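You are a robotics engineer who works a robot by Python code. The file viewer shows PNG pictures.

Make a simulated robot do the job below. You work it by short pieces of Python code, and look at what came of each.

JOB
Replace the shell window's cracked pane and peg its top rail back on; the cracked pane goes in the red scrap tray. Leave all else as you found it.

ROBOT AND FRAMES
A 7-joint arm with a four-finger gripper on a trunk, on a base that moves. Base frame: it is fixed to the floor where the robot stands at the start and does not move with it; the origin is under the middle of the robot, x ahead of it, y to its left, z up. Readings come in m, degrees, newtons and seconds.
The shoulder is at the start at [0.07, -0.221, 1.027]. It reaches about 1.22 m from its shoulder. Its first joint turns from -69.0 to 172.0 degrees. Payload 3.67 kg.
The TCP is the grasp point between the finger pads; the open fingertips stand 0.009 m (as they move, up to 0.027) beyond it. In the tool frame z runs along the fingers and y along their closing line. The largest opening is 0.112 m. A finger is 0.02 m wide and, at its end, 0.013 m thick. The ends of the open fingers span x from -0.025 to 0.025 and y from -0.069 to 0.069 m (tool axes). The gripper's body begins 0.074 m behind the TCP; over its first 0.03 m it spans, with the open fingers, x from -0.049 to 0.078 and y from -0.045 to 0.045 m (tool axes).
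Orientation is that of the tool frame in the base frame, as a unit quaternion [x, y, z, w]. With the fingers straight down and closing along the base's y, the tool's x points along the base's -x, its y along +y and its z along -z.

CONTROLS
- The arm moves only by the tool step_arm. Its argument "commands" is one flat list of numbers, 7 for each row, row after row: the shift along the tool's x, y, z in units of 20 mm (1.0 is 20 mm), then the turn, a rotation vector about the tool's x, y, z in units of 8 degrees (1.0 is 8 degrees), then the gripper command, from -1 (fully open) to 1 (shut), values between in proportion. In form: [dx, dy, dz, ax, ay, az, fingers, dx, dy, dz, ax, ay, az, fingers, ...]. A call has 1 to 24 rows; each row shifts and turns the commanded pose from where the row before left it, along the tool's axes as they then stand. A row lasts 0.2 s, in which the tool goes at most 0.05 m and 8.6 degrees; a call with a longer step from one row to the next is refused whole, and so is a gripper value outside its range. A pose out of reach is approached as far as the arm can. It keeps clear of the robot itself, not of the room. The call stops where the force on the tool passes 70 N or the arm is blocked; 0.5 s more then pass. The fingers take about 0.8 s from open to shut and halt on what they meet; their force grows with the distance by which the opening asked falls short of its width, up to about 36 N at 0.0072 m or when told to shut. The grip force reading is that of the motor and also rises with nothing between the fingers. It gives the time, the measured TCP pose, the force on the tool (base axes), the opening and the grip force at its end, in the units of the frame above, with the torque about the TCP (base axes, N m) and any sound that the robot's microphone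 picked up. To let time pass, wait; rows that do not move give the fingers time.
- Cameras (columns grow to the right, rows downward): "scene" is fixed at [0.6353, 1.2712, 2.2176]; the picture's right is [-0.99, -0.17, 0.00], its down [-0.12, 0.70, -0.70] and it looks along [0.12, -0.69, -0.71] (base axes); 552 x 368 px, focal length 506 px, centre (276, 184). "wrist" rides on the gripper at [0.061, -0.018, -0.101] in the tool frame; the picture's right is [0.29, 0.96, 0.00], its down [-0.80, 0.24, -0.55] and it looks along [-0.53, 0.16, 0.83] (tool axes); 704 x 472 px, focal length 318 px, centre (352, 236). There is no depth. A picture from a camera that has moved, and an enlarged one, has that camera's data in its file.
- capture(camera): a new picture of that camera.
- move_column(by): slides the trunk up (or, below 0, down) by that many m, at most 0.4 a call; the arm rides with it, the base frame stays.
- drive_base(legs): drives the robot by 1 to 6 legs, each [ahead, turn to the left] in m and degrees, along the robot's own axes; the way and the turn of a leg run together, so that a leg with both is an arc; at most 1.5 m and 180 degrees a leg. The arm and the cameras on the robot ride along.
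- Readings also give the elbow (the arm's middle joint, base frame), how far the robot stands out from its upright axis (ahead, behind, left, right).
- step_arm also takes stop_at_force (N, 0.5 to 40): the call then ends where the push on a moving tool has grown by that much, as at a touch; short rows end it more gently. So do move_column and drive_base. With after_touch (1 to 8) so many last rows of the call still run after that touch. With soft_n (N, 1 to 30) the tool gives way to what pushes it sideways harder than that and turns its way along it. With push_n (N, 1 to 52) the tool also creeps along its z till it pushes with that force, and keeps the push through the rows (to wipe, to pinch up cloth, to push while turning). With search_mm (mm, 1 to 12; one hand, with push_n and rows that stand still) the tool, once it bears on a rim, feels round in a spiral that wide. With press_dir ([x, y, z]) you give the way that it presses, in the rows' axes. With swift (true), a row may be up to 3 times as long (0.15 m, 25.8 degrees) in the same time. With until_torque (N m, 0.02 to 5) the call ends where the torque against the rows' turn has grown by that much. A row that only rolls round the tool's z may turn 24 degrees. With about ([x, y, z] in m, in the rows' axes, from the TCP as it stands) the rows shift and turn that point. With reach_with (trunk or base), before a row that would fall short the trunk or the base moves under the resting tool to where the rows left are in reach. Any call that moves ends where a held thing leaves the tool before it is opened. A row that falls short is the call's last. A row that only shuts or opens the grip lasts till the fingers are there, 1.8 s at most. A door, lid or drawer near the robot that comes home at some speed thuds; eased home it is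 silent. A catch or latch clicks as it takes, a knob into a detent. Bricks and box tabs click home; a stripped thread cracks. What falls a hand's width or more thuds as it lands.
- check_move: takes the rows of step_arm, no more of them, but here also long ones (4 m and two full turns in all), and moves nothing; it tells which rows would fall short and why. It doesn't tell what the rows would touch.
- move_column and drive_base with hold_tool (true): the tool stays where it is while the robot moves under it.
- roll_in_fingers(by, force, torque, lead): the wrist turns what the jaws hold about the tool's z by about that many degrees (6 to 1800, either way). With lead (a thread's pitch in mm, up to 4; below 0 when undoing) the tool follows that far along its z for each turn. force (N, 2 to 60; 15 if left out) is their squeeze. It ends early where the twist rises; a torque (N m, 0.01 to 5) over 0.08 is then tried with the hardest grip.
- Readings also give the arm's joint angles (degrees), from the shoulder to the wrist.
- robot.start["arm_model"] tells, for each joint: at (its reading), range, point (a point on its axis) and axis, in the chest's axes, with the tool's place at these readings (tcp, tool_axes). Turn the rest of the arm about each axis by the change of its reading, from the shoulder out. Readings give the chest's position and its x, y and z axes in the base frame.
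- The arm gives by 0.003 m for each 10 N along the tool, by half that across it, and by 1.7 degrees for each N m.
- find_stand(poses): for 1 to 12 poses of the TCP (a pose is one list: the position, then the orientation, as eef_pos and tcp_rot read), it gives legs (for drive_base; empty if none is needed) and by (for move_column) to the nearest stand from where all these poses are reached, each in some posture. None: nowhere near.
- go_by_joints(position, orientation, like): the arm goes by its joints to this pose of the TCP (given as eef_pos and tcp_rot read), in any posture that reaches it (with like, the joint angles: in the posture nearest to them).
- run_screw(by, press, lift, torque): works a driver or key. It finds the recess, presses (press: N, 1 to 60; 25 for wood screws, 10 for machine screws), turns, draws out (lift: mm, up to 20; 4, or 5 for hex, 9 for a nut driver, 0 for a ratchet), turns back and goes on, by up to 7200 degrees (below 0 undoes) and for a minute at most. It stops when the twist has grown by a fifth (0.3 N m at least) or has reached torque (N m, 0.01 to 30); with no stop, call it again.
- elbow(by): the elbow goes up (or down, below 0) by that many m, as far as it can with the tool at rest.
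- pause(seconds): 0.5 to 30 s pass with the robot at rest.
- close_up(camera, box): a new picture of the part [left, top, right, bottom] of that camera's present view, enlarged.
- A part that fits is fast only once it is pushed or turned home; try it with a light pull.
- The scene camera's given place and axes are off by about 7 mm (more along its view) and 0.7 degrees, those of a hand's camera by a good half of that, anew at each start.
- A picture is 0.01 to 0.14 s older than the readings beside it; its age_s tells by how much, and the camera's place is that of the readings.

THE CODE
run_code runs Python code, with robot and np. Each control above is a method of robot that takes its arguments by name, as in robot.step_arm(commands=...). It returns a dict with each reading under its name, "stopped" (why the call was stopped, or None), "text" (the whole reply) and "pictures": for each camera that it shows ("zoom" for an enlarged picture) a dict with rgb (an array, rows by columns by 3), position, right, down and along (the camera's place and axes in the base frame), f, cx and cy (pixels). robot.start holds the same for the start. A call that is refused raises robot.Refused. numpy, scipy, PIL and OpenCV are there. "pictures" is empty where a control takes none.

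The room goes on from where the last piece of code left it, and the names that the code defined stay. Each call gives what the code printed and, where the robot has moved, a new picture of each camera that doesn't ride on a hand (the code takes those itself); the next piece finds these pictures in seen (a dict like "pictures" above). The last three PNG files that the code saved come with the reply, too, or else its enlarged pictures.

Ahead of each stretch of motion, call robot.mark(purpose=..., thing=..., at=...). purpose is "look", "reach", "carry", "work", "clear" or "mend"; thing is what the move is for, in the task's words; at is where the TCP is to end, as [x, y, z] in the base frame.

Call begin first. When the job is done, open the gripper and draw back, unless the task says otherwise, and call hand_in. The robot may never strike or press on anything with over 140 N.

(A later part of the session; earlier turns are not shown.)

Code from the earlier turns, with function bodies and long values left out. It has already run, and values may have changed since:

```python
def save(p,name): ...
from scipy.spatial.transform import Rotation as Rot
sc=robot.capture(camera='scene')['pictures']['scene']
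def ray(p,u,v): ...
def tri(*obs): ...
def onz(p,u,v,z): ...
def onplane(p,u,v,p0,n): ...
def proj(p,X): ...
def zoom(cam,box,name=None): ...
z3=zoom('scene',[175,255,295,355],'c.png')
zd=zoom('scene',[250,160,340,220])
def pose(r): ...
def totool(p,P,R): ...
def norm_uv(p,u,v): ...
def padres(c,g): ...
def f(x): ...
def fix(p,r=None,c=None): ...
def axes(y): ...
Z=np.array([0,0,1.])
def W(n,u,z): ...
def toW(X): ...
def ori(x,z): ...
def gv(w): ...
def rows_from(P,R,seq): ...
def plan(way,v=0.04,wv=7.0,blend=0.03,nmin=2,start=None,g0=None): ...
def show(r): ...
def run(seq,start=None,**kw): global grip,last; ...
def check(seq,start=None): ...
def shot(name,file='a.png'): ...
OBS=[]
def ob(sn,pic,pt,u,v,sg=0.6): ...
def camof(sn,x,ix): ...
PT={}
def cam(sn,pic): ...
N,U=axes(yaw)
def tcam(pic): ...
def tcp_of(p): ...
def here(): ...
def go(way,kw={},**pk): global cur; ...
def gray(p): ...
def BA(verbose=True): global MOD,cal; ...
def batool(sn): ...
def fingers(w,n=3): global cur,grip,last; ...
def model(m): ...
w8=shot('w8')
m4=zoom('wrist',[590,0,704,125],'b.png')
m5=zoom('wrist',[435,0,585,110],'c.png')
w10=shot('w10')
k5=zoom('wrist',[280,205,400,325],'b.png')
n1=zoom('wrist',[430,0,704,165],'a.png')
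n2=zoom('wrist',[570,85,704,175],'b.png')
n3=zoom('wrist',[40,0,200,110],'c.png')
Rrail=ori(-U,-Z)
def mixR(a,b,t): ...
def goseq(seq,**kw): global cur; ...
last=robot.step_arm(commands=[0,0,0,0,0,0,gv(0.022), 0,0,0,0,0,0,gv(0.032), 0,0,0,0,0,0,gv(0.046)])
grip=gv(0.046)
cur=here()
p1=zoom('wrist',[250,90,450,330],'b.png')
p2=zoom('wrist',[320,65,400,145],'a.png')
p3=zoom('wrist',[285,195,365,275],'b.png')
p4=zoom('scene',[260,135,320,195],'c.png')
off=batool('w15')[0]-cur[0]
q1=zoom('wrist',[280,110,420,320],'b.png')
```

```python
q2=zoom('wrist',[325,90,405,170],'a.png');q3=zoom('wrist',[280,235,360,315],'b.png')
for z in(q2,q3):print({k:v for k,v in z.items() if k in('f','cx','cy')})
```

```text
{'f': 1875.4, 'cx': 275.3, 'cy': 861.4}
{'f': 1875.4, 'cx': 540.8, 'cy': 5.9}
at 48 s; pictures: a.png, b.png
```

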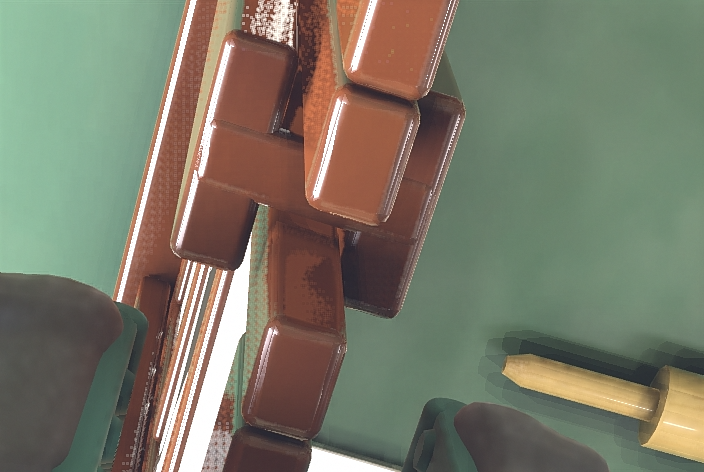

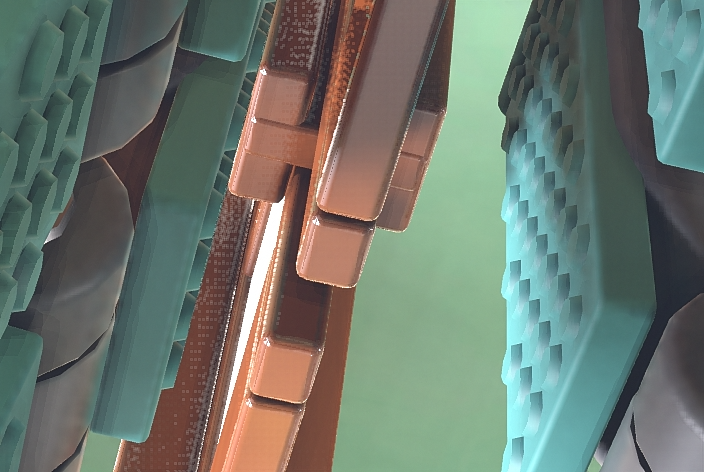

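```python
ob('w15',p2,'pc1',327,347,.3);ob('w16',q2,'pc1',295,374,.3)
ob('w15',p3,'pc2',347,222,.3);ob('w16',q3,'pc2',335,255,.3)
ob('w15',p2,'pc0',383,163,.3);ob('w16',q2,'pc0',363,156,.3)
ob('w15',p3,'pc3',303,332,.3);ob('w16',q3,'pc3',286,369,.3)
ob('w15',p2,'m2a',274,75,.4);ob('w16',q2,'m2a',226,29,.4)
ob('w15',p2,'m2b',467,134,.4);ob('w16',q2,'m2b',466,98,.4)
ob('w15',p2,'m2c',413,320,.4);ob('w16',q2,'m2c',400,320,.4)
ob('w15',p2,'m2d',226,263,.4);ob('w16',q2,'m2d',169,256,.4)
ob('w15',p3,'m3a',280,86,.4);ob('w16',q3,'m3a',261,66,.4)
ob('w15',p3,'m3c',402,240,.4);ob('w16',q3,'m3c',406,233,.4)
ob('w15',p3,'m3d',250,205,.4);ob('w16',q3,'m3d',228,194,.4)
ob('w16',q1,'scrL',372,155,.5)
ob('w15',p1,'lpt',428,100,.6);ob('w16',q1,'lpt',444,94,.6)
BA(False)
P,R=batool('w16')
for k in['pc0','pc1','pc2','pc3','m2a','m2b','m2c','m2d','m3a','m3c','m3d','lpt']: print(k,toW(PT[k]),R.inv().apply(PT[k]-P))
```

```text
cal [4.7331 5.7369 2.0444] [-0.0345 -0.4049  0.1041] sd [0.7484 0.3043 1.4366] [0.1113 0.1027 0.0939]
scene [-0.0053 -0.0018 -0.0001] [-0.4702  0.4674  0.0435]
model -22.504962662621864 [0.7505 0.022  0.0328 0.3756 0.9718 0.7195] sd 0.13515939957443013 [0.0009 0.0003 0.0018 0.0019 0.0015 0.0018]
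w0 corr [ 0.2 -0.4  0.9] [-0.05  0.02 -0.04] tcp [ 0.7149 -0.1681  1.1513] [ 0.07  0.05 22.46]
w1 corr [ 0.3  0.3 -0.6] [-0.02  0.12 -0.03] tcp [0.7243 0.0568 1.0738] [-0.26 -0.03  0.43]
w10 corr [ 0.3 -0.1 -0. ] [0.08 0.05 0.12] tcp [0.6821 0.3562 0.9683] [-0.02  0.05 -0.4 ]
w15 corr [-0.8  0.4  0.1] [ 0.05  0.01 -0.01] tcp [0.7605 0.2409 0.9974] [ 0.02 -0.22 89.96]
w16 corr [0.9 0.4 0.1] [ 0.03 -0.01 -0.03] tcp [0.7606 0.2396 0.9623] [ 0.07 -0.11 89.95]
w2 corr [-1.2 -0.5 -0.6] [-0.05 -0.1   0.03] tcp [0.7181 0.0465 0.9797] [0.27 0.16 0.18]
w3 corr [ 0.4  0.1 -0. ] [-0.04  0.01  0.03] tcp [0.7226 0.0502 0.9678] [-0.14  0.07 -0.42]
w5 corr [ 0.5  0.  -0.6] [ 0.07 -0.07 -0.04] tcp [0.6816 0.0499 0.9661] [-0.12 -0.02 -0.41]
w6 corr [-0.1 -0.1  0. ] [ 0.07  0.01 -0.03] tcp [0.6473 0.1421 0.7651] [ 0.04 -0.31  0.15]
w8 corr [-0.4 -0.1  0.6] [-0.06  0.03 -0.08] tcp [0.7006 0.358  0.9674] [-0.   -0.07  0.15]
  big w2 flB [-2.1  1.8]
  big w8 brR2 [0.2 2.1]
pc0 [0.7618 0.1964 0.9546] [ 0.0432 -0.0013  0.0076]
pc1 [0.7616 0.2102 0.9515] [ 0.0294 -0.001   0.0108]
pc2 [0.7618 0.2684 0.9545] [-0.0287 -0.0012  0.0079]
pc3 [0.7627 0.2832 0.9524] [-0.0435 -0.002   0.01  ]
m2a [0.7703 0.1957 0.9353] [ 0.044  -0.0098  0.0269]
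m2b [0.7543 0.1958 0.9327] [0.0439 0.0062 0.0295]
m2c [0.7541 0.2102 0.9346] [0.0295 0.0064 0.0276]
m2d [0.7703 0.2097 0.9372] [ 0.03   -0.0097  0.025 ]
m3a [0.7703 0.2688 0.9329] [-0.0291 -0.0097  0.0295]
m3c [0.7541 0.2831 0.933 ] [-0.0434  0.0065  0.0294]
m3d [0.7702 0.284  0.9321] [-0.0443 -0.0096  0.0303]
lpt [0.7017 0.2738 0.7227] [-0.0336  0.059   0.2397]
at 48 s; pictures: none, as the robot has not moved
```

```python
Pn=cur[0]+N*0.0014-U*0.0003;Rn=cur[1]
goseq([(Pn,Rn,gv(w)) for w in(0.012,0.005,0.0,0.0)])
pane_in=cur
if abs(last['gripper_width']-0.005)<0.003:
    robot.mark(purpose='work',thing='cracked pane: slide it up out of the grooves',at=list(cur[0]+Z*0.215))
    go([(cur[0]+Z*0.03,cur[1],grip)],kw=dict(stop_at_force=12),v=0.005,blend=0.002)
w17=shot('w17');q4=zoom('scene',[250,120,330,200],'b.png')
```

```text
t 50.0 W [0.763  0.2405 0.9617] F [-1.   0.7  0.4] M [-0.01  0.01 -0.02] w 0.0052 ff 34.7 stop None j [138.5, 11.6, 31.5, 90.1, -33.0, -60.9, -31.5]
   ['mean force: [-2.01, 0.85, -0.12]', "joints allow a turn about the tool's z of: [140.0, -160.0]"]
   err mm [ 1.9278  1.6034 -0.4855] deg [-0.18  0.09 -0.07]
   cam-based [0.7636 0.2386 0.9621] err [ 2.5 -0.3 -0.1] [-0.17  0.07 -0.03]
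t 51.9 W [0.7626 0.2419 0.9928] F [-4.2 -2.3 -1.2] M [-0.08  0.15 -0.02] w 0.0052 ff 34.1 stop None j [139.9, 11.6, 32.1, 88.5, -31.9, -64.0, -32.3]
   ["joints allow a turn about the tool's z of: [140.0, -160.0]"]
   err mm [-0.9875  3.3482  0.6781] deg [-0.2   0.14  0.12]
   cam-based [0.7642 0.2406 0.9918] err [ 0.7  2.  -0.3] [-0.16  0.16  0.05]
at 52 s; pictures: scene, a.png, b.png
```

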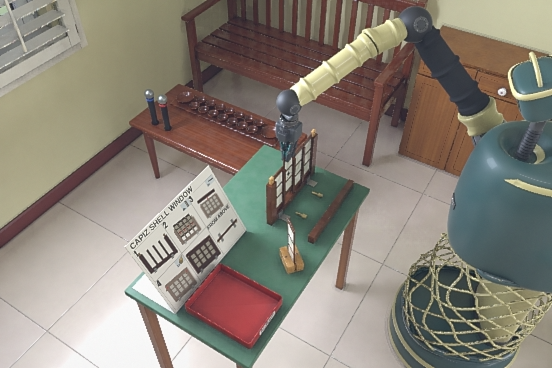

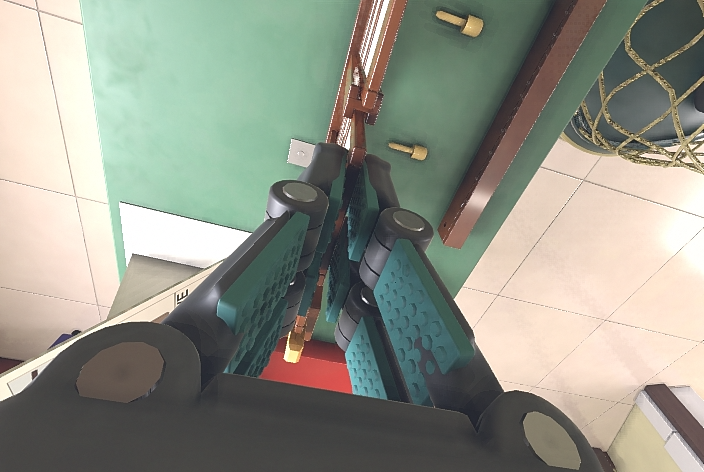

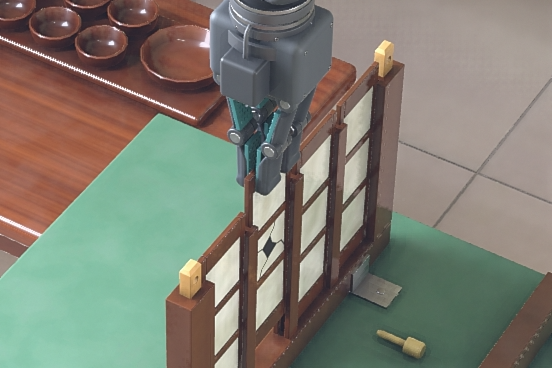

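```python
S3=cam('sc',z3)
print(toW(tri((S3,222,32),(cam('w10',w10),531,258),(cam('w8',w8),536,243))[0]))
print(toW(tri((S3,92,185),(cam('w10',w10),667,301),(cam('w8',w8),678,294))[0]))
for uv in [(222,30),(453,153),(330,330),(90,185)]: print('rim',toW(onz(S3,*uv,0.752)))
for uv in [(334,348),(95,205)]: print('foot',toW(onz(S3,*uv,0.72)))
SC=cam('sc',sc)
for uv in [(247,231),(177,313),(129,287)]: print('board foot',toW(onz(SC,*uv,0.72)))
print('board top',toW(onz(SC,208,165,0.98)),toW(onz(SC,125,245,0.98)))
def Rt(a):
    a=np.radians(a);return ori(-U,N*np.cos(a)-Z*np.sin(a))
def byE(n,u,z,a,g): R=Rt(a);return (W(n,u,z)-R.apply([0,0,0.214]),R,g)
st2=(W(0.762,0.2395,1.19),Rrail)
way=[byE(0.77,0.55,1.0,62,1),byE(0.79,0.70,0.86,36,1),byE(0.80,0.71,0.745,22,1)]
seq=[(st2[0],st2[1],1.0)]+plan(way,start=st2,g0=1.0,v=0.04,blend=0.03);print(len(seq));check(seq,cur)
```

```text
[0.7946 0.6315 0.7411]
[0.7952 0.8329 0.7602]
rim [0.7992 0.6337 0.752 ]
rim [0.5432 0.6321 0.752 ]
rim [0.5426 0.8321 0.752 ]
rim [0.8002 0.8307 0.752 ]
foot [0.5404 0.8311 0.72  ]
foot [0.7989 0.8315 0.72  ]
board foot [0.8159 0.4442 0.72  ]
board foot [0.8182 0.8536 0.72  ]
board foot [1.0222 0.8631 0.72  ]
board top [0.9748 0.4384 0.98  ] [0.9755 0.8545 0.98  ]
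22
would fall short: row 18, 19, 20, 21, 22 (row 18: joint 2 at its end (1 is at the shoulder); short by 0.021 m and 2.0 degrees; no clear posture reaches the last pose from here; it does with the tool turned by [8.0, 8.0, 10.0] degrees about the base axes; with reach_with the robot looks for a place from which the rows are in reach)
at 52 s; pictures: scene
```

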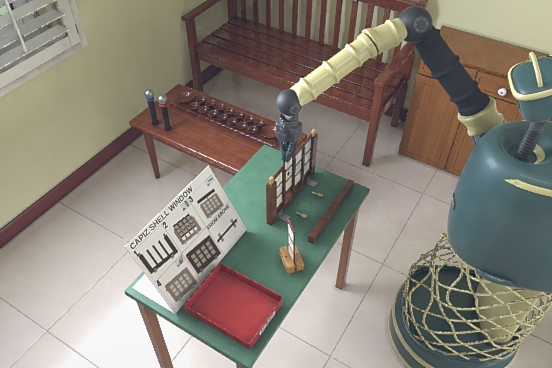

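```python
def Rt(a,psi=0):
    a=np.radians(a);return Rot.from_rotvec(Z*np.radians(psi))*ori(-U,N*np.cos(a)-Z*np.sin(a))
def byE(n,u,z,a,psi,g): R=Rt(a,psi);return (W(n,u,z)-R.apply([0,0,0.214]),R,g)
for psi,u in[(15,0.75),(20,0.765),(25,0.775)]:
    way=[byE(0.76,0.58,1.0,62,psi/2,1),byE(0.76,u-0.01,0.86,36,psi,1),byE(0.762,u,0.722,22,psi,1)]
    seq=[(st2[0],st2[1],1.0)]+plan(way,start=st2,g0=1.0,v=0.04,blend=0.03);print(psi,len(seq),toW(seq[-1][0]));check(seq,cur)
```

```text
15 22 [0.5703 0.6986 0.8022]
every row is in reach
20 22 [0.5755 0.6971 0.8022]
every row is in reach
25 22 [0.5822 0.6911 0.8022]
every row is in reach
at 52 s; pictures: scene
```

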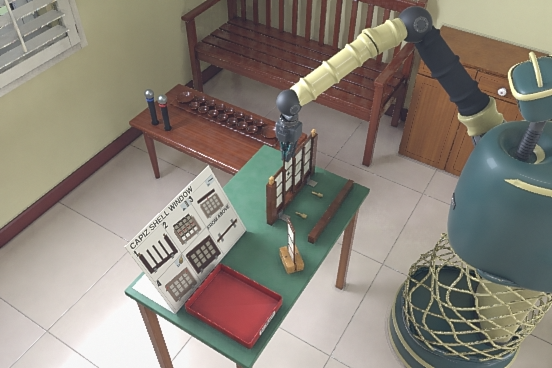

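```python
go([(W(0.7622,0.2395,1.01),Rrail,1.0),(W(0.762,0.2393,1.195),Rrail,1.0)],v=0.018,blend=0.008)
w18=shot('w18');q4=zoom('scene',[245,80,335,200],'b.png');q5=zoom('wrist',[300,60,420,200],'c.png')
print({k:v for k,v in q4.items() if k in('f','cx','cy')})
```

```text
t 54.8 W [0.7589 0.2411 1.1941] F [-0.2 -0.1 -1.1] M [-0.01 -0.01  0.01] w 0.0052 ff 34.2 stop None j [147.2, 11.3, 36.4, 75.9, -27.4, -82.8, -36.1]
   ["joints allow a turn about the tool's z of: [160.0, -150.0]"]
   err mm [-3.085   1.7701 -0.9   ] deg [-0.06 -0.1  -0.09]
   cam-based [0.7591 0.2392 1.1937] err [-2.9 -0.1 -1.3] [-0.21  0.1  -0.02]
{'f': 1550.3, 'cx': 233.1, 'cy': 318.9}
at 55 s; pictures: scene, a.png, b.png, c.png
```

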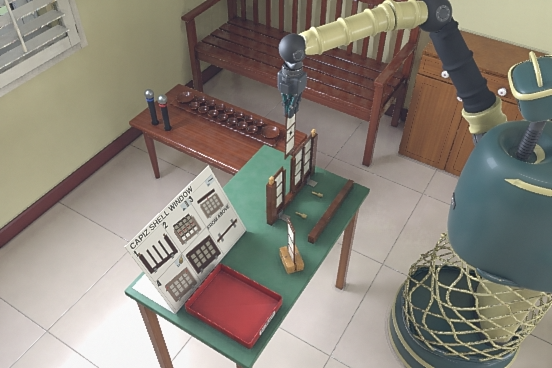

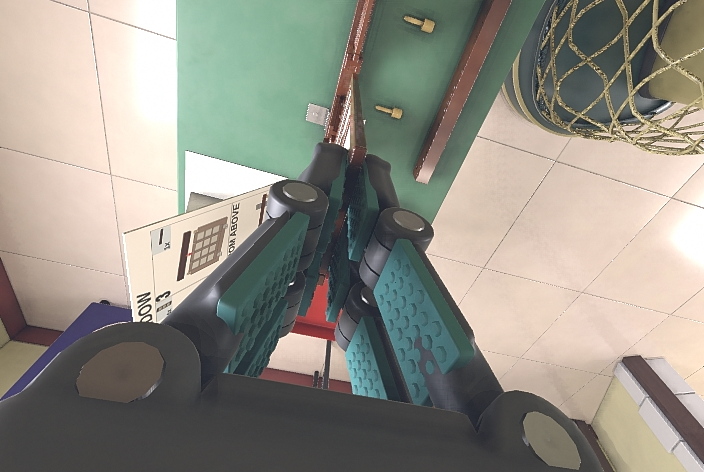

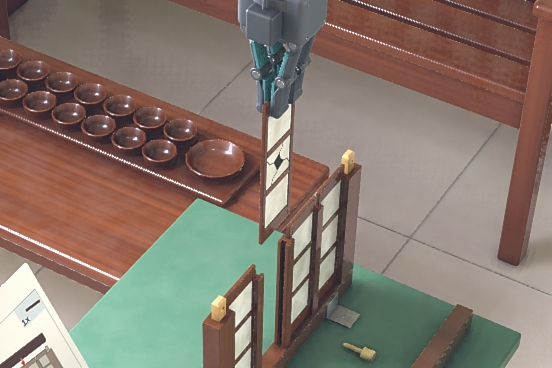

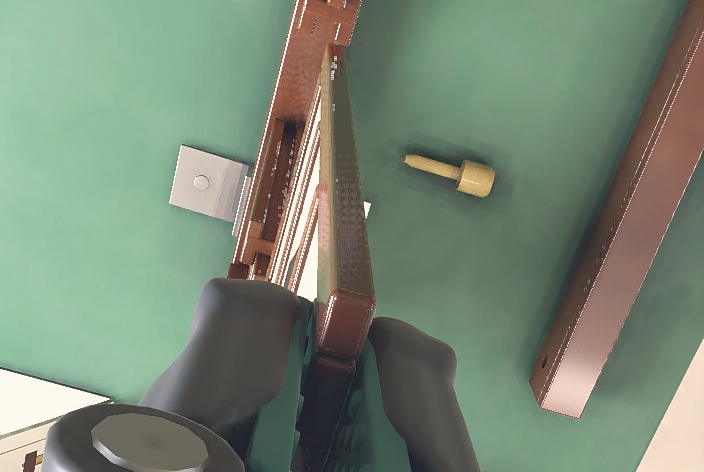

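```python
Q=cam('sc',q4)
for uv in[(261,243),(264,112)]: print(toW(onplane(Q,*uv,U*0.2722,U)),toW(onplane(Q,*uv,N*0.76,N)))
print({k:v for k,v in q5.items() if k in('f','cx','cy')})
for uv in[(329,44),(343,46),(331,290),(375,300)]: print(onplane(tcam(q5),*uv,[0.033,0,0],[1,0,0]))
way=[byE(0.76,0.30,1.0,86,1,1),byE(0.76,0.58,1.0,62,9,1),byE(0.762,0.755,0.86,36,18,1),byE(0.768,0.765,0.748,22,18,1)]
robot.mark(purpose='carry',thing='cracked pane: lay it in the red scrap tray',at=list(byE(0.768,0.765,0.726,22,18,1)[0]))
go(way,v=0.04,blend=0.03)
w19=shot('w19');r1=zoom('scene',[175,225,325,355],'b.png')
```

```text
[0.7568 0.2722 0.9843] [0.76   0.2667 0.9784]
[0.7572 0.2722 1.1766] [0.76   0.2673 1.1721]
{'f': 1071.7, 'cx': 325.0, 'cy': 593.4}
[ 0.033  -0.0034  0.1976]
[0.033  0.0003 0.2028]
[ 0.033  -0.0026  0.007 ]
[0.033  0.002  0.0079]
t 59.9 W [0.5789 0.7085 0.8326] F [-0.6  0.2 -0.8] M [-0.02  0.01 -0.01] w 0.0052 ff 34.1 stop None j [103.0, -23.5, 61.6, 69.9, -135.6, -79.7, 24.0]
   ["joints allow a turn about the tool's z of: [160.0, -190.0]"]
   err mm [-0.3449  4.7938  4.4342] deg [-0.14 -0.13 -0.02]
   cam-based [0.5804 0.7075 0.8325] err [1.1 3.8 4.3] [-0.03 -0.03 -0.02]
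at 60 s; pictures: scene, a.png, b.png
```

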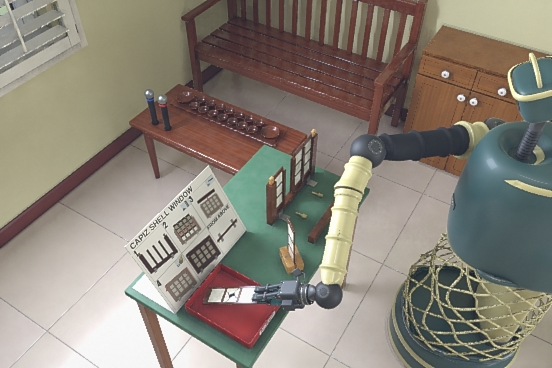

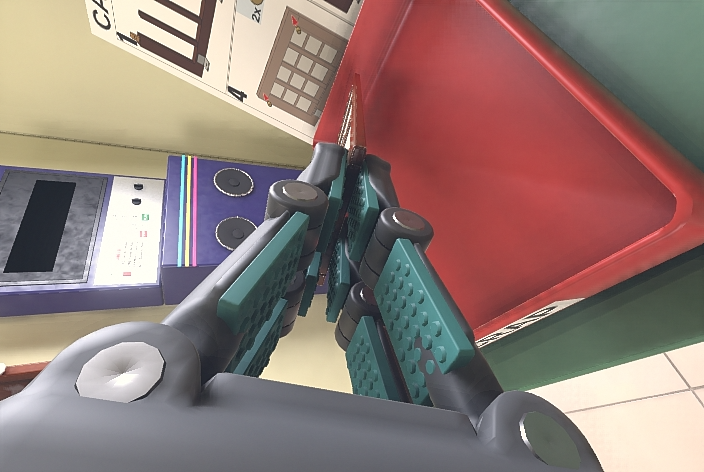

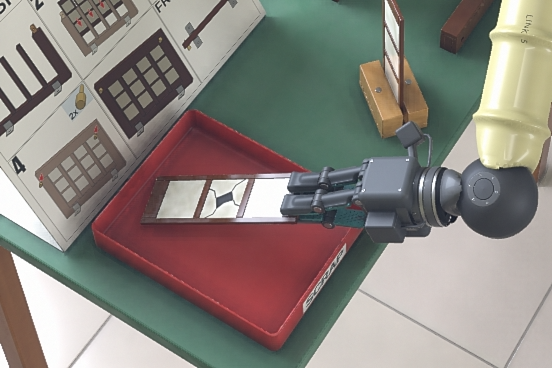

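```python
print(last['text'])
el=np.array(last['elbow']);wr=cur[0]-cur[1].apply([0,0,0.222]);print(toW(el),toW(wr))
def segd(a,b,x):
    t=np.clip((x-a)@(b-a)/((b-a)@(b-a)),0,1);return np.linalg.norm(a+t*(b-a)-x)
for x in[W(0.63,0.462,0.932),W(0.58,0.506,0.932)]: print(segd(el,wr,x),segd(wr,cur[0],x))
Q=cam('sc',r1)
for uv in[(157,178),(141,222)]: print(toW(onz(Q,*uv,0.755)))
print(toW(cur[0]+cur[1].apply([0.033,0,0.208])),toW(cur[0]+cur[1].apply([-0.033,0,0.208])))
check([(cur[0]-Z*0.035,cur[1],1.0)],cur)
```

```text
t: 59.9
eef_pos: [0.806, 0.433, 0.8326]
tcp_rot: [-0.563, 0.608, -0.412, 0.379]
wrist_force: [-0.5, 0.4, -0.8]
moment: [-0.01, 0.02, -0.01]
gripper_width: 0.0052
finger_force: 34.1
joint angles: [103.0, -23.5, 61.6, 69.9, -135.6, -79.7, 24.0]
elbow: [0.5258, 0.018, 1.1092]
joints allow a turn about the tool's z of: [160.0, -190.0]
trunk travel left (down, up): [-0.475, 0.365]
robot x, y, heading: [-0.0026, -0.002, -0.1]
stands out: [0.838, 0.28, 0.506, 0.309]
chest position: [-0.0004, 0.0008, 1.0246]
chest axes: [[1.0, 0.0, 0.0], [0.0, 1.0, -0.0002], [0.0, 0.0002, 1.0]]
[0.4789 0.2178 1.1092] [0.3846 0.644  0.9156]
0.21515067354660708 0.26185766119191306
0.17069717332049278 0.20355196516289498
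[0.7736 0.7385 0.755 ]
[0.7535 0.7956 0.755 ]
[0.7741 0.7356 0.7546] [0.7537 0.7983 0.7546]
every row is in reach
at 60 s; pictures: scene
```

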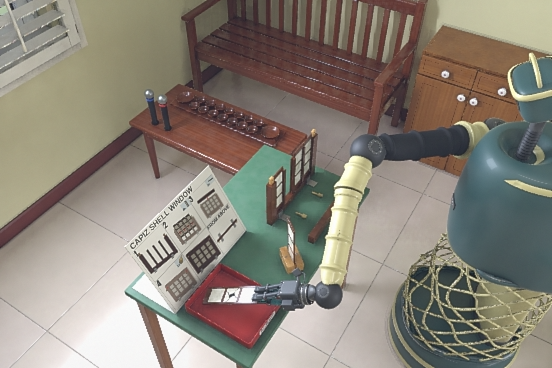

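```python
go([(cur[0]-Z*0.036-U*0.003,cur[1],1.0)],kw=dict(stop_at_force=1.5),v=0.004,blend=0.002)
r1=zoom('scene',[175,225,325,355],'b.png');w20=shot('w20')
```

```text
t 62.7 W [0.5822 0.7044 0.7987] F [-0.6  0.1  0.6] M [-0.01 -0.2   0.02] w 0.0052 ff 33.7 stop stopped in row 11: the force on the tool changed by as much as was asked; the commanded pose now lies on the row's line, as far along as the tool got j [99.8, -23.7, 59.8, 69.5, -138.7, -79.8, 26.0]
   ["joints allow a turn about the tool's z of: [160.0, -190.0]", "stopped in row 11: the force on the tool changed by as much as was asked; the commanded pose now lies on the row's line, as far along as the tool got"]
   err mm [ 1.8489 -0.0437  2.2378] deg [ 0.25 -0.91  0.05]
   cam-based [0.5832 0.7023 0.7978] err [ 2.8 -2.2  1.3] [ 0.36 -0.69  0.21]
at 63 s; pictures: scene, b.png, a.png
```

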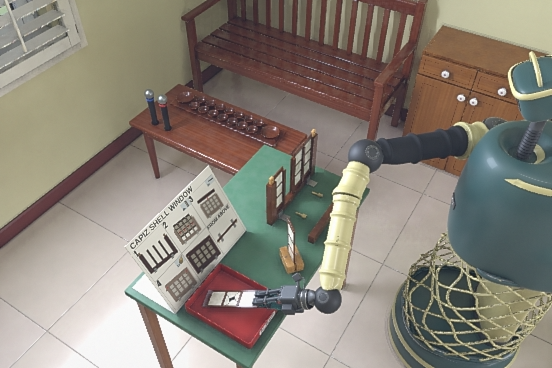

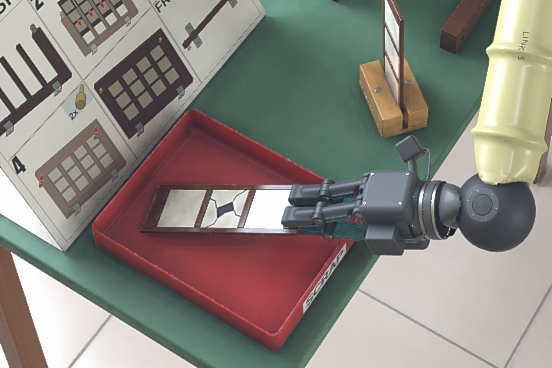

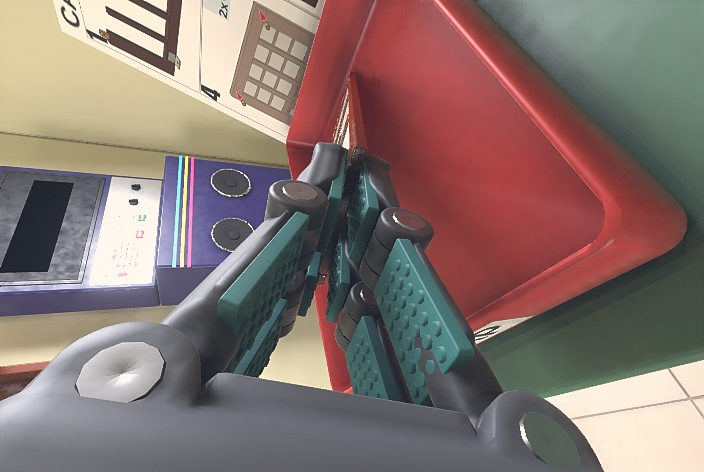

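```python
tipL=np.array([0,0.02,0.027]);piv=cur[0]+cur[1].apply(tipL);print(toW(piv))
back=-Rot.from_rotvec(Z*np.radians(18)).apply(N)
seq=[(cur[0],cur[1],gv(0.012)),(cur[0],cur[1],gv(0.026)),(cur[0],cur[1],gv(0.04))]
for i,a in enumerate([26,32,39,46,53,60,66]):
    R=Rt(a,18);f_=(i+1)/7
    seq.append((piv+back*0.012*f_-Z*0.006*min(1,2*f_)-R.apply(tipL),R,gv(0.04)))
check(seq,cur)
robot.mark(purpose='clear',thing='cracked pane',at=list(seq[-1][0]))
goseq(seq)
r1=zoom('scene',[175,225,325,355],'b.png');w21=shot('w21')
```

```text
[0.6003 0.7079 0.7693]
every row is in reach
t 65.6 W [0.5959 0.7092 0.7955] F [-0.2 -0.4  0. ] M [-0.02 -0.03 -0.02] w 0.0405 ff 0.0 stop None j [93.1, -20.5, 79.4, 51.5, -103.5, -77.6, -10.2]
   ["joints allow a turn about the tool's z of: [190.0, -160.0]"]
   err mm [ 0.0804  2.7545 -0.6471] deg [-0.13  0.56 -0.12]
   cam-based [0.5959 0.7069 0.7944] err [ 0.1  0.4 -1.7] [-0.14  0.72 -0.06]
at 66 s; pictures: scene, b.png, a.png
```

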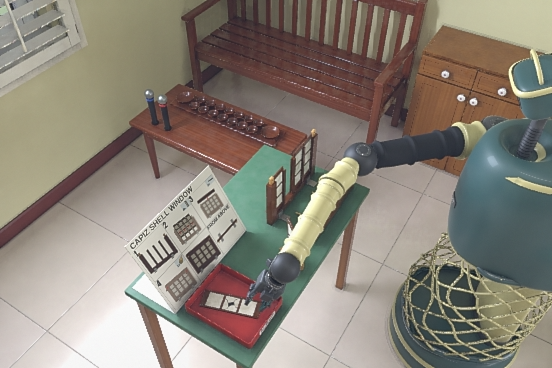

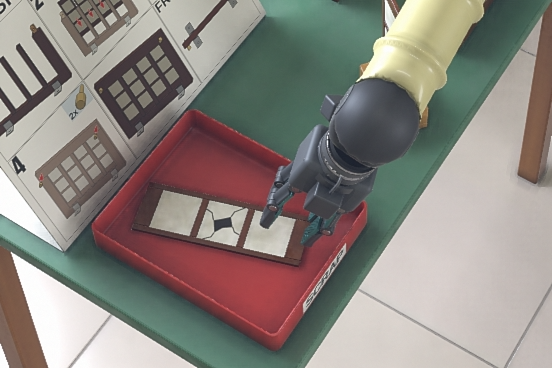

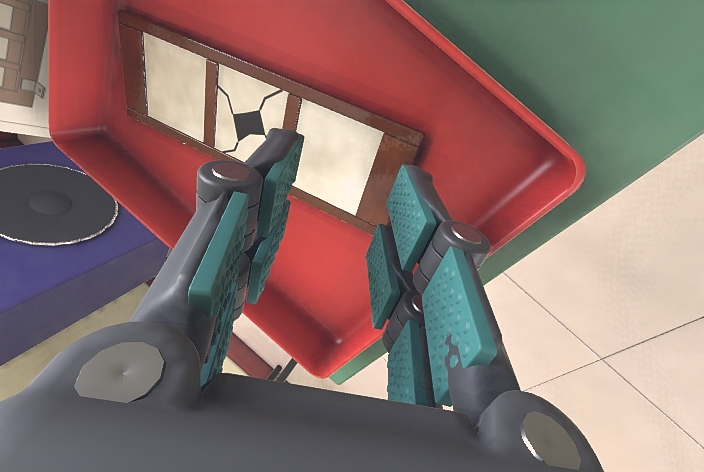

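```python
print(toW(np.array(last['elbow'])))
a_=toW(PT['s1']);b_=toW(PT['s3']);m_=(b_-a_)[:2];m_/=np.linalg.norm(m_);psi_s=np.degrees(np.arctan2(m_[1],m_[0]));print(psi_s)
Mv=N*m_[0]+U*m_[1];Dv=np.cross(Z,Mv)
ctr=PT['sp1']+Dv*0.033;ctr=ctr-Mv*((ctr-(PT['s1']+PT['s3'])/2)@Mv)*0.7;print(toW(ctr))
Rs=Rt(90,psi_s)
way=[(W(0.598,0.70,0.90),Rt(74,22),gv(0.04)),(W(0.60,0.62,1.0),Rt(86,38),gv(0.036)),(ctr+Z*0.07,Rs,gv(0.034)),(ctr+Z*0.052,Rs,gv(0.034))]
seq=plan(way,start=cur,v=0.035,blend=0.02);check(seq,cur)
robot.mark(purpose='reach',thing='spare pane',at=list(ctr+Z*0.009))
goseq(seq);print(toW(np.array(last['elbow'])))
w22=shot('w22');t1=zoom('wrist',[280,60,420,280],'b.png');print({k:v for k,v in t1.items() if k in('f','cx','cy')})
```

```text
[0.5068 0.2019 1.0538]
49.33066446322043
[0.603  0.4805 0.9323]
every row is in reach
t 68.6 W [0.6013 0.4828 0.987 ] F [-0.2 -0.1  0.7] M [ 0.04 -0.   -0.02] w 0.0347 ff 0.1 stop None j [103.0, 5.2, 93.1, 78.8, -78.6, -96.6, -42.2]
   ["joints allow a turn about the tool's z of: [220.0, -130.0]"]
   err mm [-1.7095  2.218   2.7198] deg [ 0.14 -0.6  -0.02]
   cam-based [0.602  0.4831 0.9863] err [-1.   2.6  2. ] [ 0.12 -0.52 -0.04]
[0.6206 0.0098 1.1484]
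{'f': 682.0, 'cx': 356.3, 'cy': 377.6}
at 69 s; pictures: scene, a.png, b.png
```

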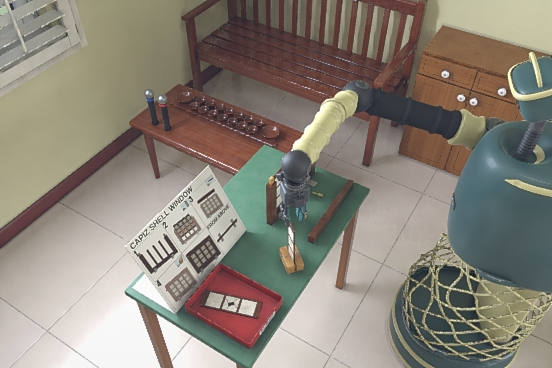

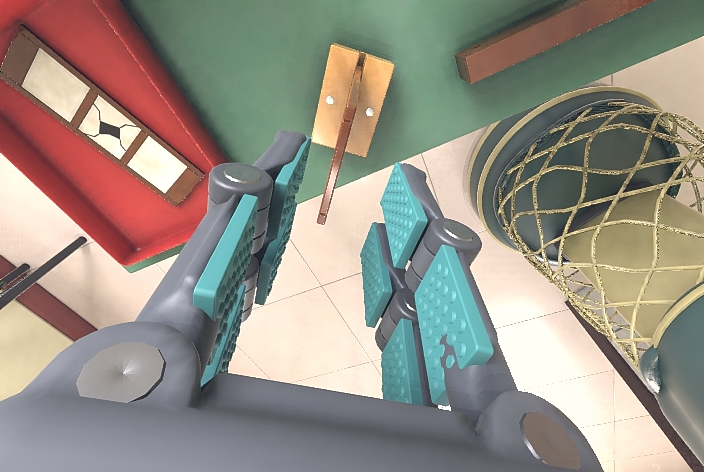

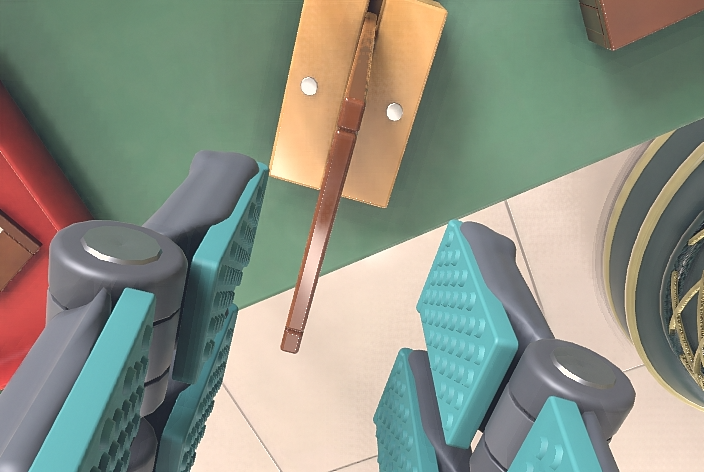

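```python
t2=zoom('wrist',[305,35,405,135],'a.png');t3=zoom('wrist',[290,165,360,235],'b.png')
for z in(t2,t3):print({k:v for k,v in z.items() if k in('f','cx','cy')})
```

```text
{'f': 1500.3, 'cx': 337.8, 'cy': 948.7}
{'f': 2143.3, 'cx': 534.1, 'cy': 478.7}
at 69 s; pictures: a.png, b.png
```

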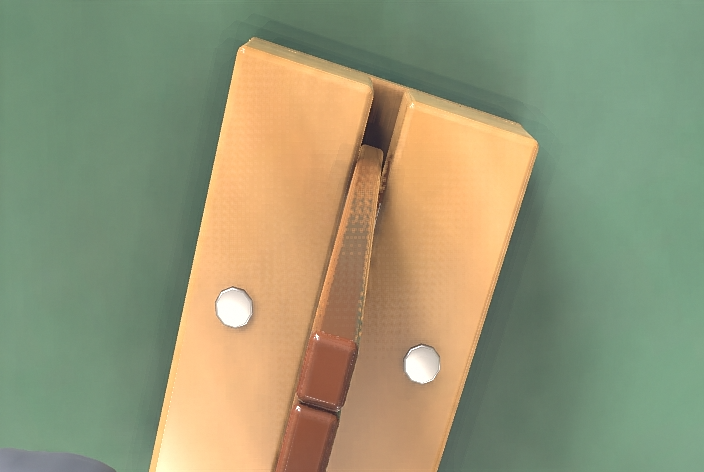

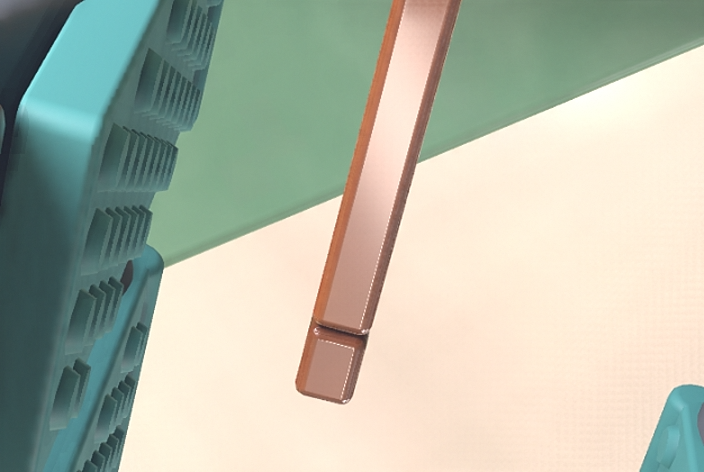

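```python
ob('w22',t2,'sscr',422,364,.4);ob('w22',t2,'s1',538,143,.6);ob('w22',t2,'s3',238,48,.6);ob('w22',t2,'s2',410,94,.8)
ob('w22',t2,'sp1',336,335,.5)
BA(False)
C2=cam('w22',t2);C3=cam('w22',t3);P,R=batool('w22')
print('sp1',toW(PT['sp1']))
zt_=PT['sp1'][2]
e1=onz(C2,336,334,zt_);e2=onz(C3,323,402,zt_);print(toW(e1),toW(e2),np.linalg.norm(e1-e2),'dir',np.degrees(np.arctan2(-(e2-e1)@N,(e2-e1)@U)))
print('tool',R.inv().apply(e1-P),R.inv().apply(e2-P))
sA=onz(C2,234,307,0.7605);sB=onz(C2,422,364,0.7605);sm=(sA+sB)/2;print('stand mid',toW(sm),np.linalg.norm(sA-sB))
pm=(e1+e2)/2;print('top mid',toW(pm),'rel stand m,d',(pm-sm)@Mv,(pm-sm)@Dv)
for z in(0.728,0.732): 
    b=onz(C2,372,146,z);print('bottom end',toW(b),(b-sm)@Mv,(b-sm)@Dv,'top end',(e1-sm)@Mv,(e1-sm)@Dv)
print('slot',[( (onz(C2,*uv,0.7595)-sm)@Mv) for uv in[(373,84),(407,92)]])
```

```text
cal [4.2099 5.8926 2.6161] [ 0.0245 -0.4174  0.1462] sd [0.6168 0.2727 1.3526] [0.0854 0.1002 0.0911]
scene [-0.0046 -0.0001  0.001 ] [-0.4756  0.4754  0.0778]
model -22.556938868919694 [0.7508 0.0221 0.0336 0.3766 0.9712 0.7187] sd 0.1314744671854008 [0.0009 0.0003 0.0018 0.0018 0.0015 0.0018]
w0 corr [ 0.2 -0.5  1. ] [-0.03  0.01 -0.04] tcp [ 0.7149 -0.1681  1.1514] [ 0.08  0.04 22.46]
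w1 corr [ 0.2  0.4 -0.5] [-0.02  0.09 -0.03] tcp [0.7243 0.0569 1.074 ] [-0.25 -0.06  0.43]
w10 corr [ 0.6 -0.   0.2] [0.11 0.05 0.12] tcp [0.6824 0.3563 0.9685] [ 0.02  0.05 -0.39]
w15 corr [-0.5  0.5  0.1] [ 0.05 -0.01 -0.02] tcp [0.7608 0.241  0.9974] [-0.   -0.24 89.95]
w16 corr [1.2 0.5 0.1] [ 0.04 -0.03 -0.04] tcp [0.7609 0.2397 0.9623] [ 0.06 -0.14 89.94]
w2 corr [-1.2 -0.4 -0.5] [-0.05 -0.11  0.02] tcp [0.7181 0.0466 0.9797] [0.27 0.15 0.18]
w22 corr [-1.2 -0.9 -0.5] [-0.09 -0.02 -0.01] tcp [0.6009 0.4821 0.9857] [ -0.65  -0.27 139.29]
w3 corr [ 0.4  0.2 -0. ] [-0.04 -0.01  0.03] tcp [0.7226 0.0503 0.9678] [-0.14  0.05 -0.42]
w5 corr [ 0.5  0.1 -0.5] [ 0.08 -0.08 -0.04] tcp [0.6816 0.0499 0.9662] [-0.12 -0.03 -0.41]
w6 corr [-0.2  0.   0. ] [ 0.07  0.01 -0.04] tcp [0.6472 0.1423 0.7651] [ 0.04 -0.31  0.14]
w8 corr [-0.1  0.1  0.6] [-0.04  0.04 -0.08] tcp [0.7009 0.3582 0.9675] [ 0.01 -0.06  0.15]
  big w2 flB [-2.1  1.8]
  big w8 brR2 [0.2 2.1]
sp1 [0.6311 0.4624 0.9314]
[0.6312 0.4623 0.9314] [0.5809 0.5042 0.9314] 0.06545833861290723 dir 50.21228966553333
tool [ 0.0355 -0.0045  0.0546] [-0.0299 -0.0034  0.0541]
stand mid [0.6025 0.479  0.7605] 0.039774138983995046
top mid [0.6061 0.4833 0.9314] rel stand m,d 0.0055896615904812985 5.4496107623926496e-05
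bottom end [0.6275 0.4582 0.728 ] 0.0004961759131156141 -0.03256906168173718 top end 0.006093254038642082 -0.03267079866777359
bottom end [0.6279 0.4581 0.732 ] 0.000633279533754182 -0.03289129392444602 top end 0.006093254038642082 -0.03267079866777359
slot [np.float64(0.004422781996449663), np.float64(-0.002108109812139578)]
at 69 s; pictures: none, as the robot has not moved
```

```python
off=batool('w22')[0]-cur[0]
Rs=Rt(90,49.6)
tg=sm+Mv*0.002;tg[2]=zt_+0.0095
go([(tg-off,Rs,gv(0.028))],v=0.014,blend=0.006)
w23=shot('w23');t4=zoom('wrist',[300,100,400,200],'b.png');t5=zoom('wrist',[280,215,380,315],'c.png')
for z in(t4,t5):print({k:v for k,v in z.items() if k in('f','cx','cy')})
```

```text
t 70.1 W [0.6028 0.4814 0.9408] F [ 0.7  0.3 -0.4] M [-0.02  0.01 -0.01] w 0.0283 ff 0.0 stop None j [100.3, 5.9, 91.2, 80.5, -80.1, -93.9, -42.2]
   ["joints allow a turn about the tool's z of: [220.0, -130.0]"]
   err mm [-2.071  -0.1    -0.7172] deg [ 0.04  0.23 -0.03]
   cam-based [0.605  0.479  0.9409] err [ 0.1 -2.6 -0.6] [-0.08  0.07  0.07]
{'f': 1500.3, 'cx': 361.4, 'cy': 641.9}
{'f': 1500.3, 'cx': 455.8, 'cy': 99.1}
at 70 s; pictures: scene, a.png, b.png, c.png
```

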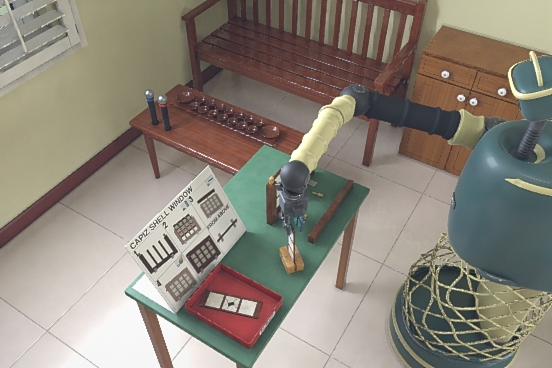

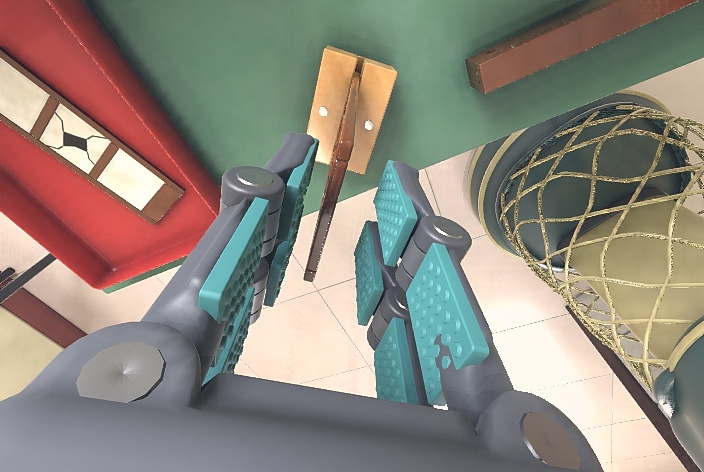

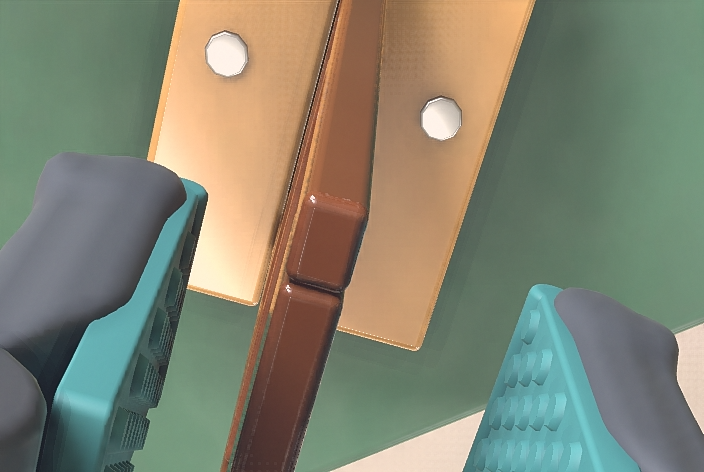

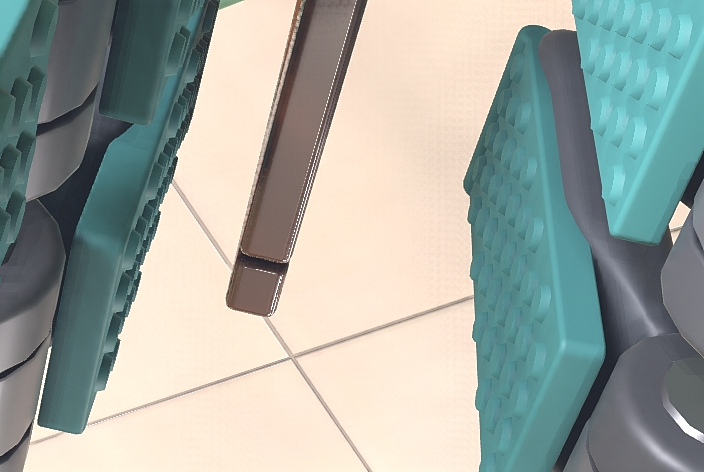

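```python
zz=cur[0][2]-zt_
a1=onplane(tcam(t4),340,197,[0,0,zz],[0,0,1]);a2=onplane(tcam(t5),250,314,[0,0,zz],[0,0,1]);print(zz,a1,a2,(a1+a2)/2)
sA=onplane(tcam(t4),226,53,[0,0,cur[0][2]-0.7605],[0,0,1]);sB=onplane(tcam(t4),441,118,[0,0,cur[0][2]-0.7605],[0,0,1]);print('stand mid in tool',(sA+sB)/2)
dx=((a1+a2)/2)[0];dy=((sA+sB)/2)[1]-0.001
print(dx,dy)
Pn=cur[0]+cur[1].apply([dx,dy,0]);Rn=cur[1]
goseq([(Pn,Rn,gv(w)) for w in(0.02,0.012,0.006,0.0,0.0)])
t6=zoom('wrist',[300,50,420,200],'b.png');print({k:v for k,v in t6.items() if k in('f','cx','cy')})
```

```text
0.009514180844625297 [ 0.0328 -0.0048  0.0095] [-0.033  -0.0044  0.0095] [-0.0001 -0.0046  0.0095]
stand mid in tool [0.0003 0.0003 0.1804]
-0.00011741563830007865 -0.0006684887567612588
t 72.1 W [0.6022 0.4817 0.9406] F [ 0.5  0.  -1.3] M [-0.    0.01  0.  ] w 0.0051 ff 33.9 stop None j [100.4, 6.0, 91.2, 80.5, -80.0, -93.9, -42.1]
   ['mean force: [0.0, -0.23, -0.18]', "joints allow a turn about the tool's z of: [220.0, -130.0]"]
   err mm [-3.1861  2.1756 -0.3288] deg [ 0.25  0.26 -0.1 ]
   cam-based [0.6044 0.4788 0.9415] err [-0.9 -0.8  0.6] [ 0.01  0.08 -0.01]
{'f': 1000.2, 'cx': 326.8, 'cy': 585.3}
at 72 s; pictures: scene, b.png
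```

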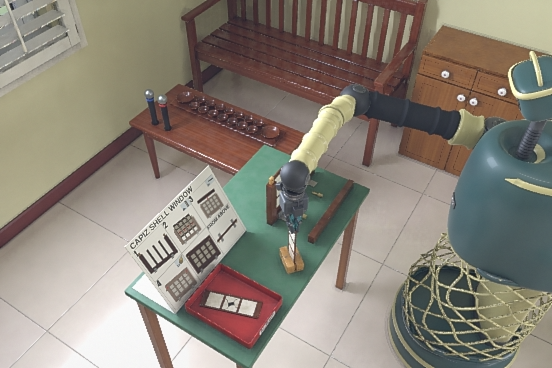

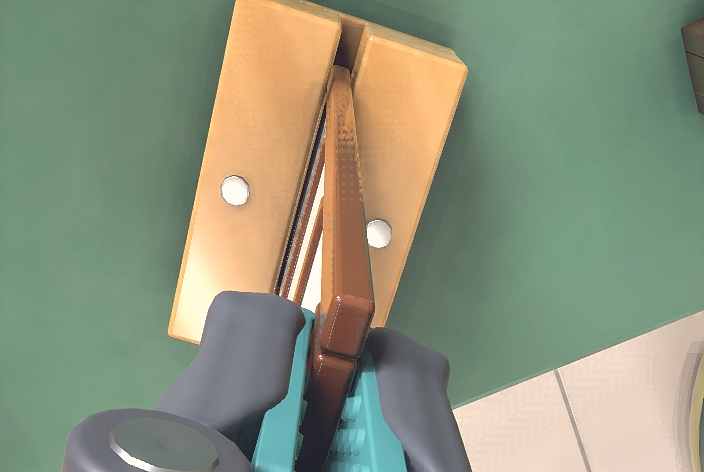

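```python
way=[(cur[0]+Z*0.07,cur[1],1.0),(W(0.665,0.33,1.185),Rt(90,15),1.0),(W(0.7622,0.2393,1.195),Rrail,1.0),(W(0.7622,0.2393,1.172),Rrail,1.0)]
seq=plan(way,start=cur,v=0.03,blend=0.02);print(len(seq));check(seq,cur)
for p,r,g in seq: print(toW(p),round(np.degrees((r*Rrail.inv()).as_rotvec())[2],1))
check(seq+[(W(0.7622,0.2393,0.962),Rrail,1.0)],cur)
```

```text
17
every row is in reach
[0.6044 0.4788 0.9525] 49.7
[0.6044 0.4788 0.9807] 49.7
[0.6056 0.4758 1.0096] 49.0
[0.6118 0.4607 1.0327] 45.4
[0.6193 0.4422 1.0542] 41.1
[0.6269 0.4236 1.0758] 36.8
[0.6344 0.4051 1.0974] 32.5
[0.6419 0.3866 1.119 ] 28.2
[0.6496 0.3678 1.141 ] 23.8
[0.6572 0.3493 1.1625] 19.5
[0.6668 0.3305 1.1812] 15.3
[0.6856 0.3108 1.1871] 11.8
[0.707  0.2908 1.1893] 8.5
[0.7285 0.2708 1.1915] 5.2
[0.7502 0.2505 1.1936] 1.8
[0.7618 0.2397 1.1824] 0.1
[0.7622 0.2393 1.172 ] -0.0
every row is in reach
at 72 s; pictures: scene
```

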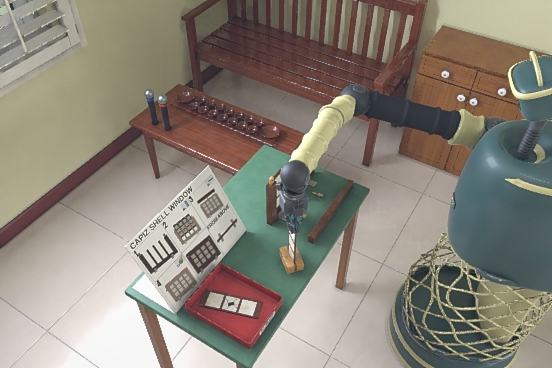

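```python
way[-1]=(W(0.7622,0.2393,1.176),Rrail,1.0)
seq=plan(way,start=cur,v=0.028,blend=0.02)
robot.mark(purpose='carry',thing='spare pane: into the empty slot of the window',at=list(W(0.7622,0.2393,0.962)))
goseq(seq);print(toW(np.array(last['elbow'])))
w24=shot('w24');u1=zoom('wrist',[320,40,400,120],'b.png');u2=zoom('scene',[260,130,320,190],'c.png')
for z in(u1,u2):print({k:v for k,v in z.items() if k in('f','cx','cy')})
```

```text
t 76.2 W [0.7612 0.2415 1.1782] F [-0.8  0.4  0. ] M [-0.01 -0.   -0.02] w 0.0051 ff 34.4 stop None j [125.3, 25.1, 76.3, 76.8, -59.7, -99.7, -17.2]
   ["joints allow a turn about the tool's z of: [230.0, -160.0]"]
   err mm [-0.9687  2.1883  2.2   ] deg [-0.16 -0.03  0.07]
   cam-based [0.7626 0.239  1.1773] err [ 0.4 -0.3  1.3] [-0.25  0.13  0.04]
[ 0.5933 -0.1975  1.3007]
{'f': 1875.4, 'cx': 304.8, 'cy': 1156.4}
{'f': 3100.6, 'cx': 190.1, 'cy': 331.2}
at 76 s; pictures: scene, a.png, b.png, c.png
```

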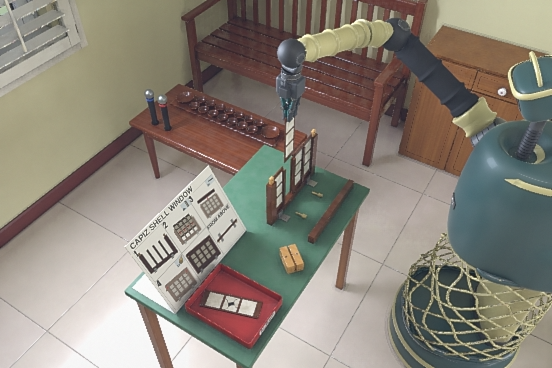

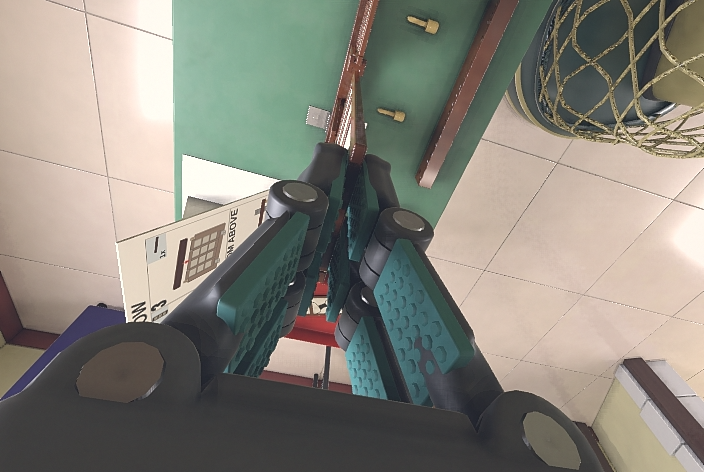

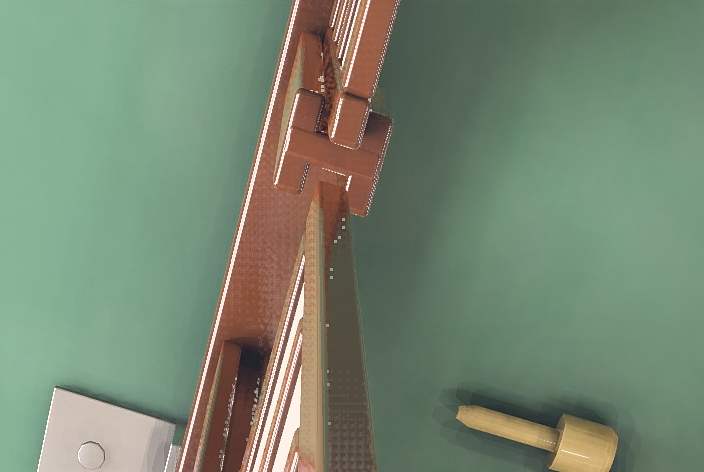

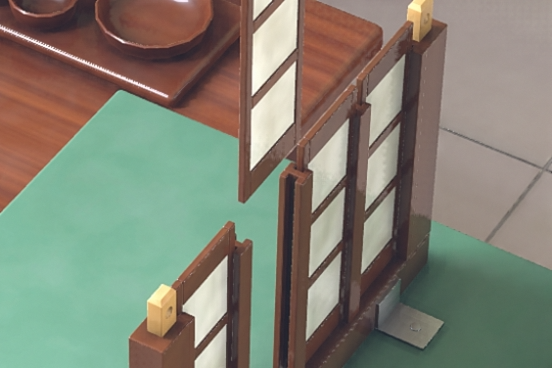

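```python
u3=zoom('wrist',[338,50,378,90],'a.png');print({k:v for k,v in u3.items() if k in('f','cx','cy')})
F=fix(u1)
zb_=cur[0][2]-0.21
pb=(onz(F,319,182,zb_)+onz(F,344,185,zb_))/2;print('pane corner',toW(pb),cur[1].inv().apply(pb-cur[0]))
mc=[onz(F,*uv,0.9338) for uv in[(299,88),(394,116),(366,217),(274,186)]];print([toW(m) for m in mc]);mm=np.mean(mc,0);print('mullion ctr',toW(mm))
print('groove bottom',toW(onz(F,311,164,0.9338)),toW(onz(F,350,176,0.9338)))
print('scene bottom',toW(onplane(cam('sc',u2),243,203,U*0.272,U)))
```

```text
{'f': 3750.9, 'cx': 281.2, 'cy': 2194.8}
pane corner [0.7627 0.2044 0.9673] [ 0.0338 -0.0006  0.2101]
[array([0.7703, 0.1962, 0.9338]), array([0.7546, 0.1956, 0.9338]), array([0.7545, 0.2107, 0.9338]), array([0.7703, 0.2106, 0.9338])]
mullion ctr [0.7624 0.2033 0.9338]
groove bottom [0.7654 0.2059 0.9338] [0.7588 0.2058 0.9338]
scene bottom [0.7592 0.272  0.9634]
at 76 s; pictures: a.png
```

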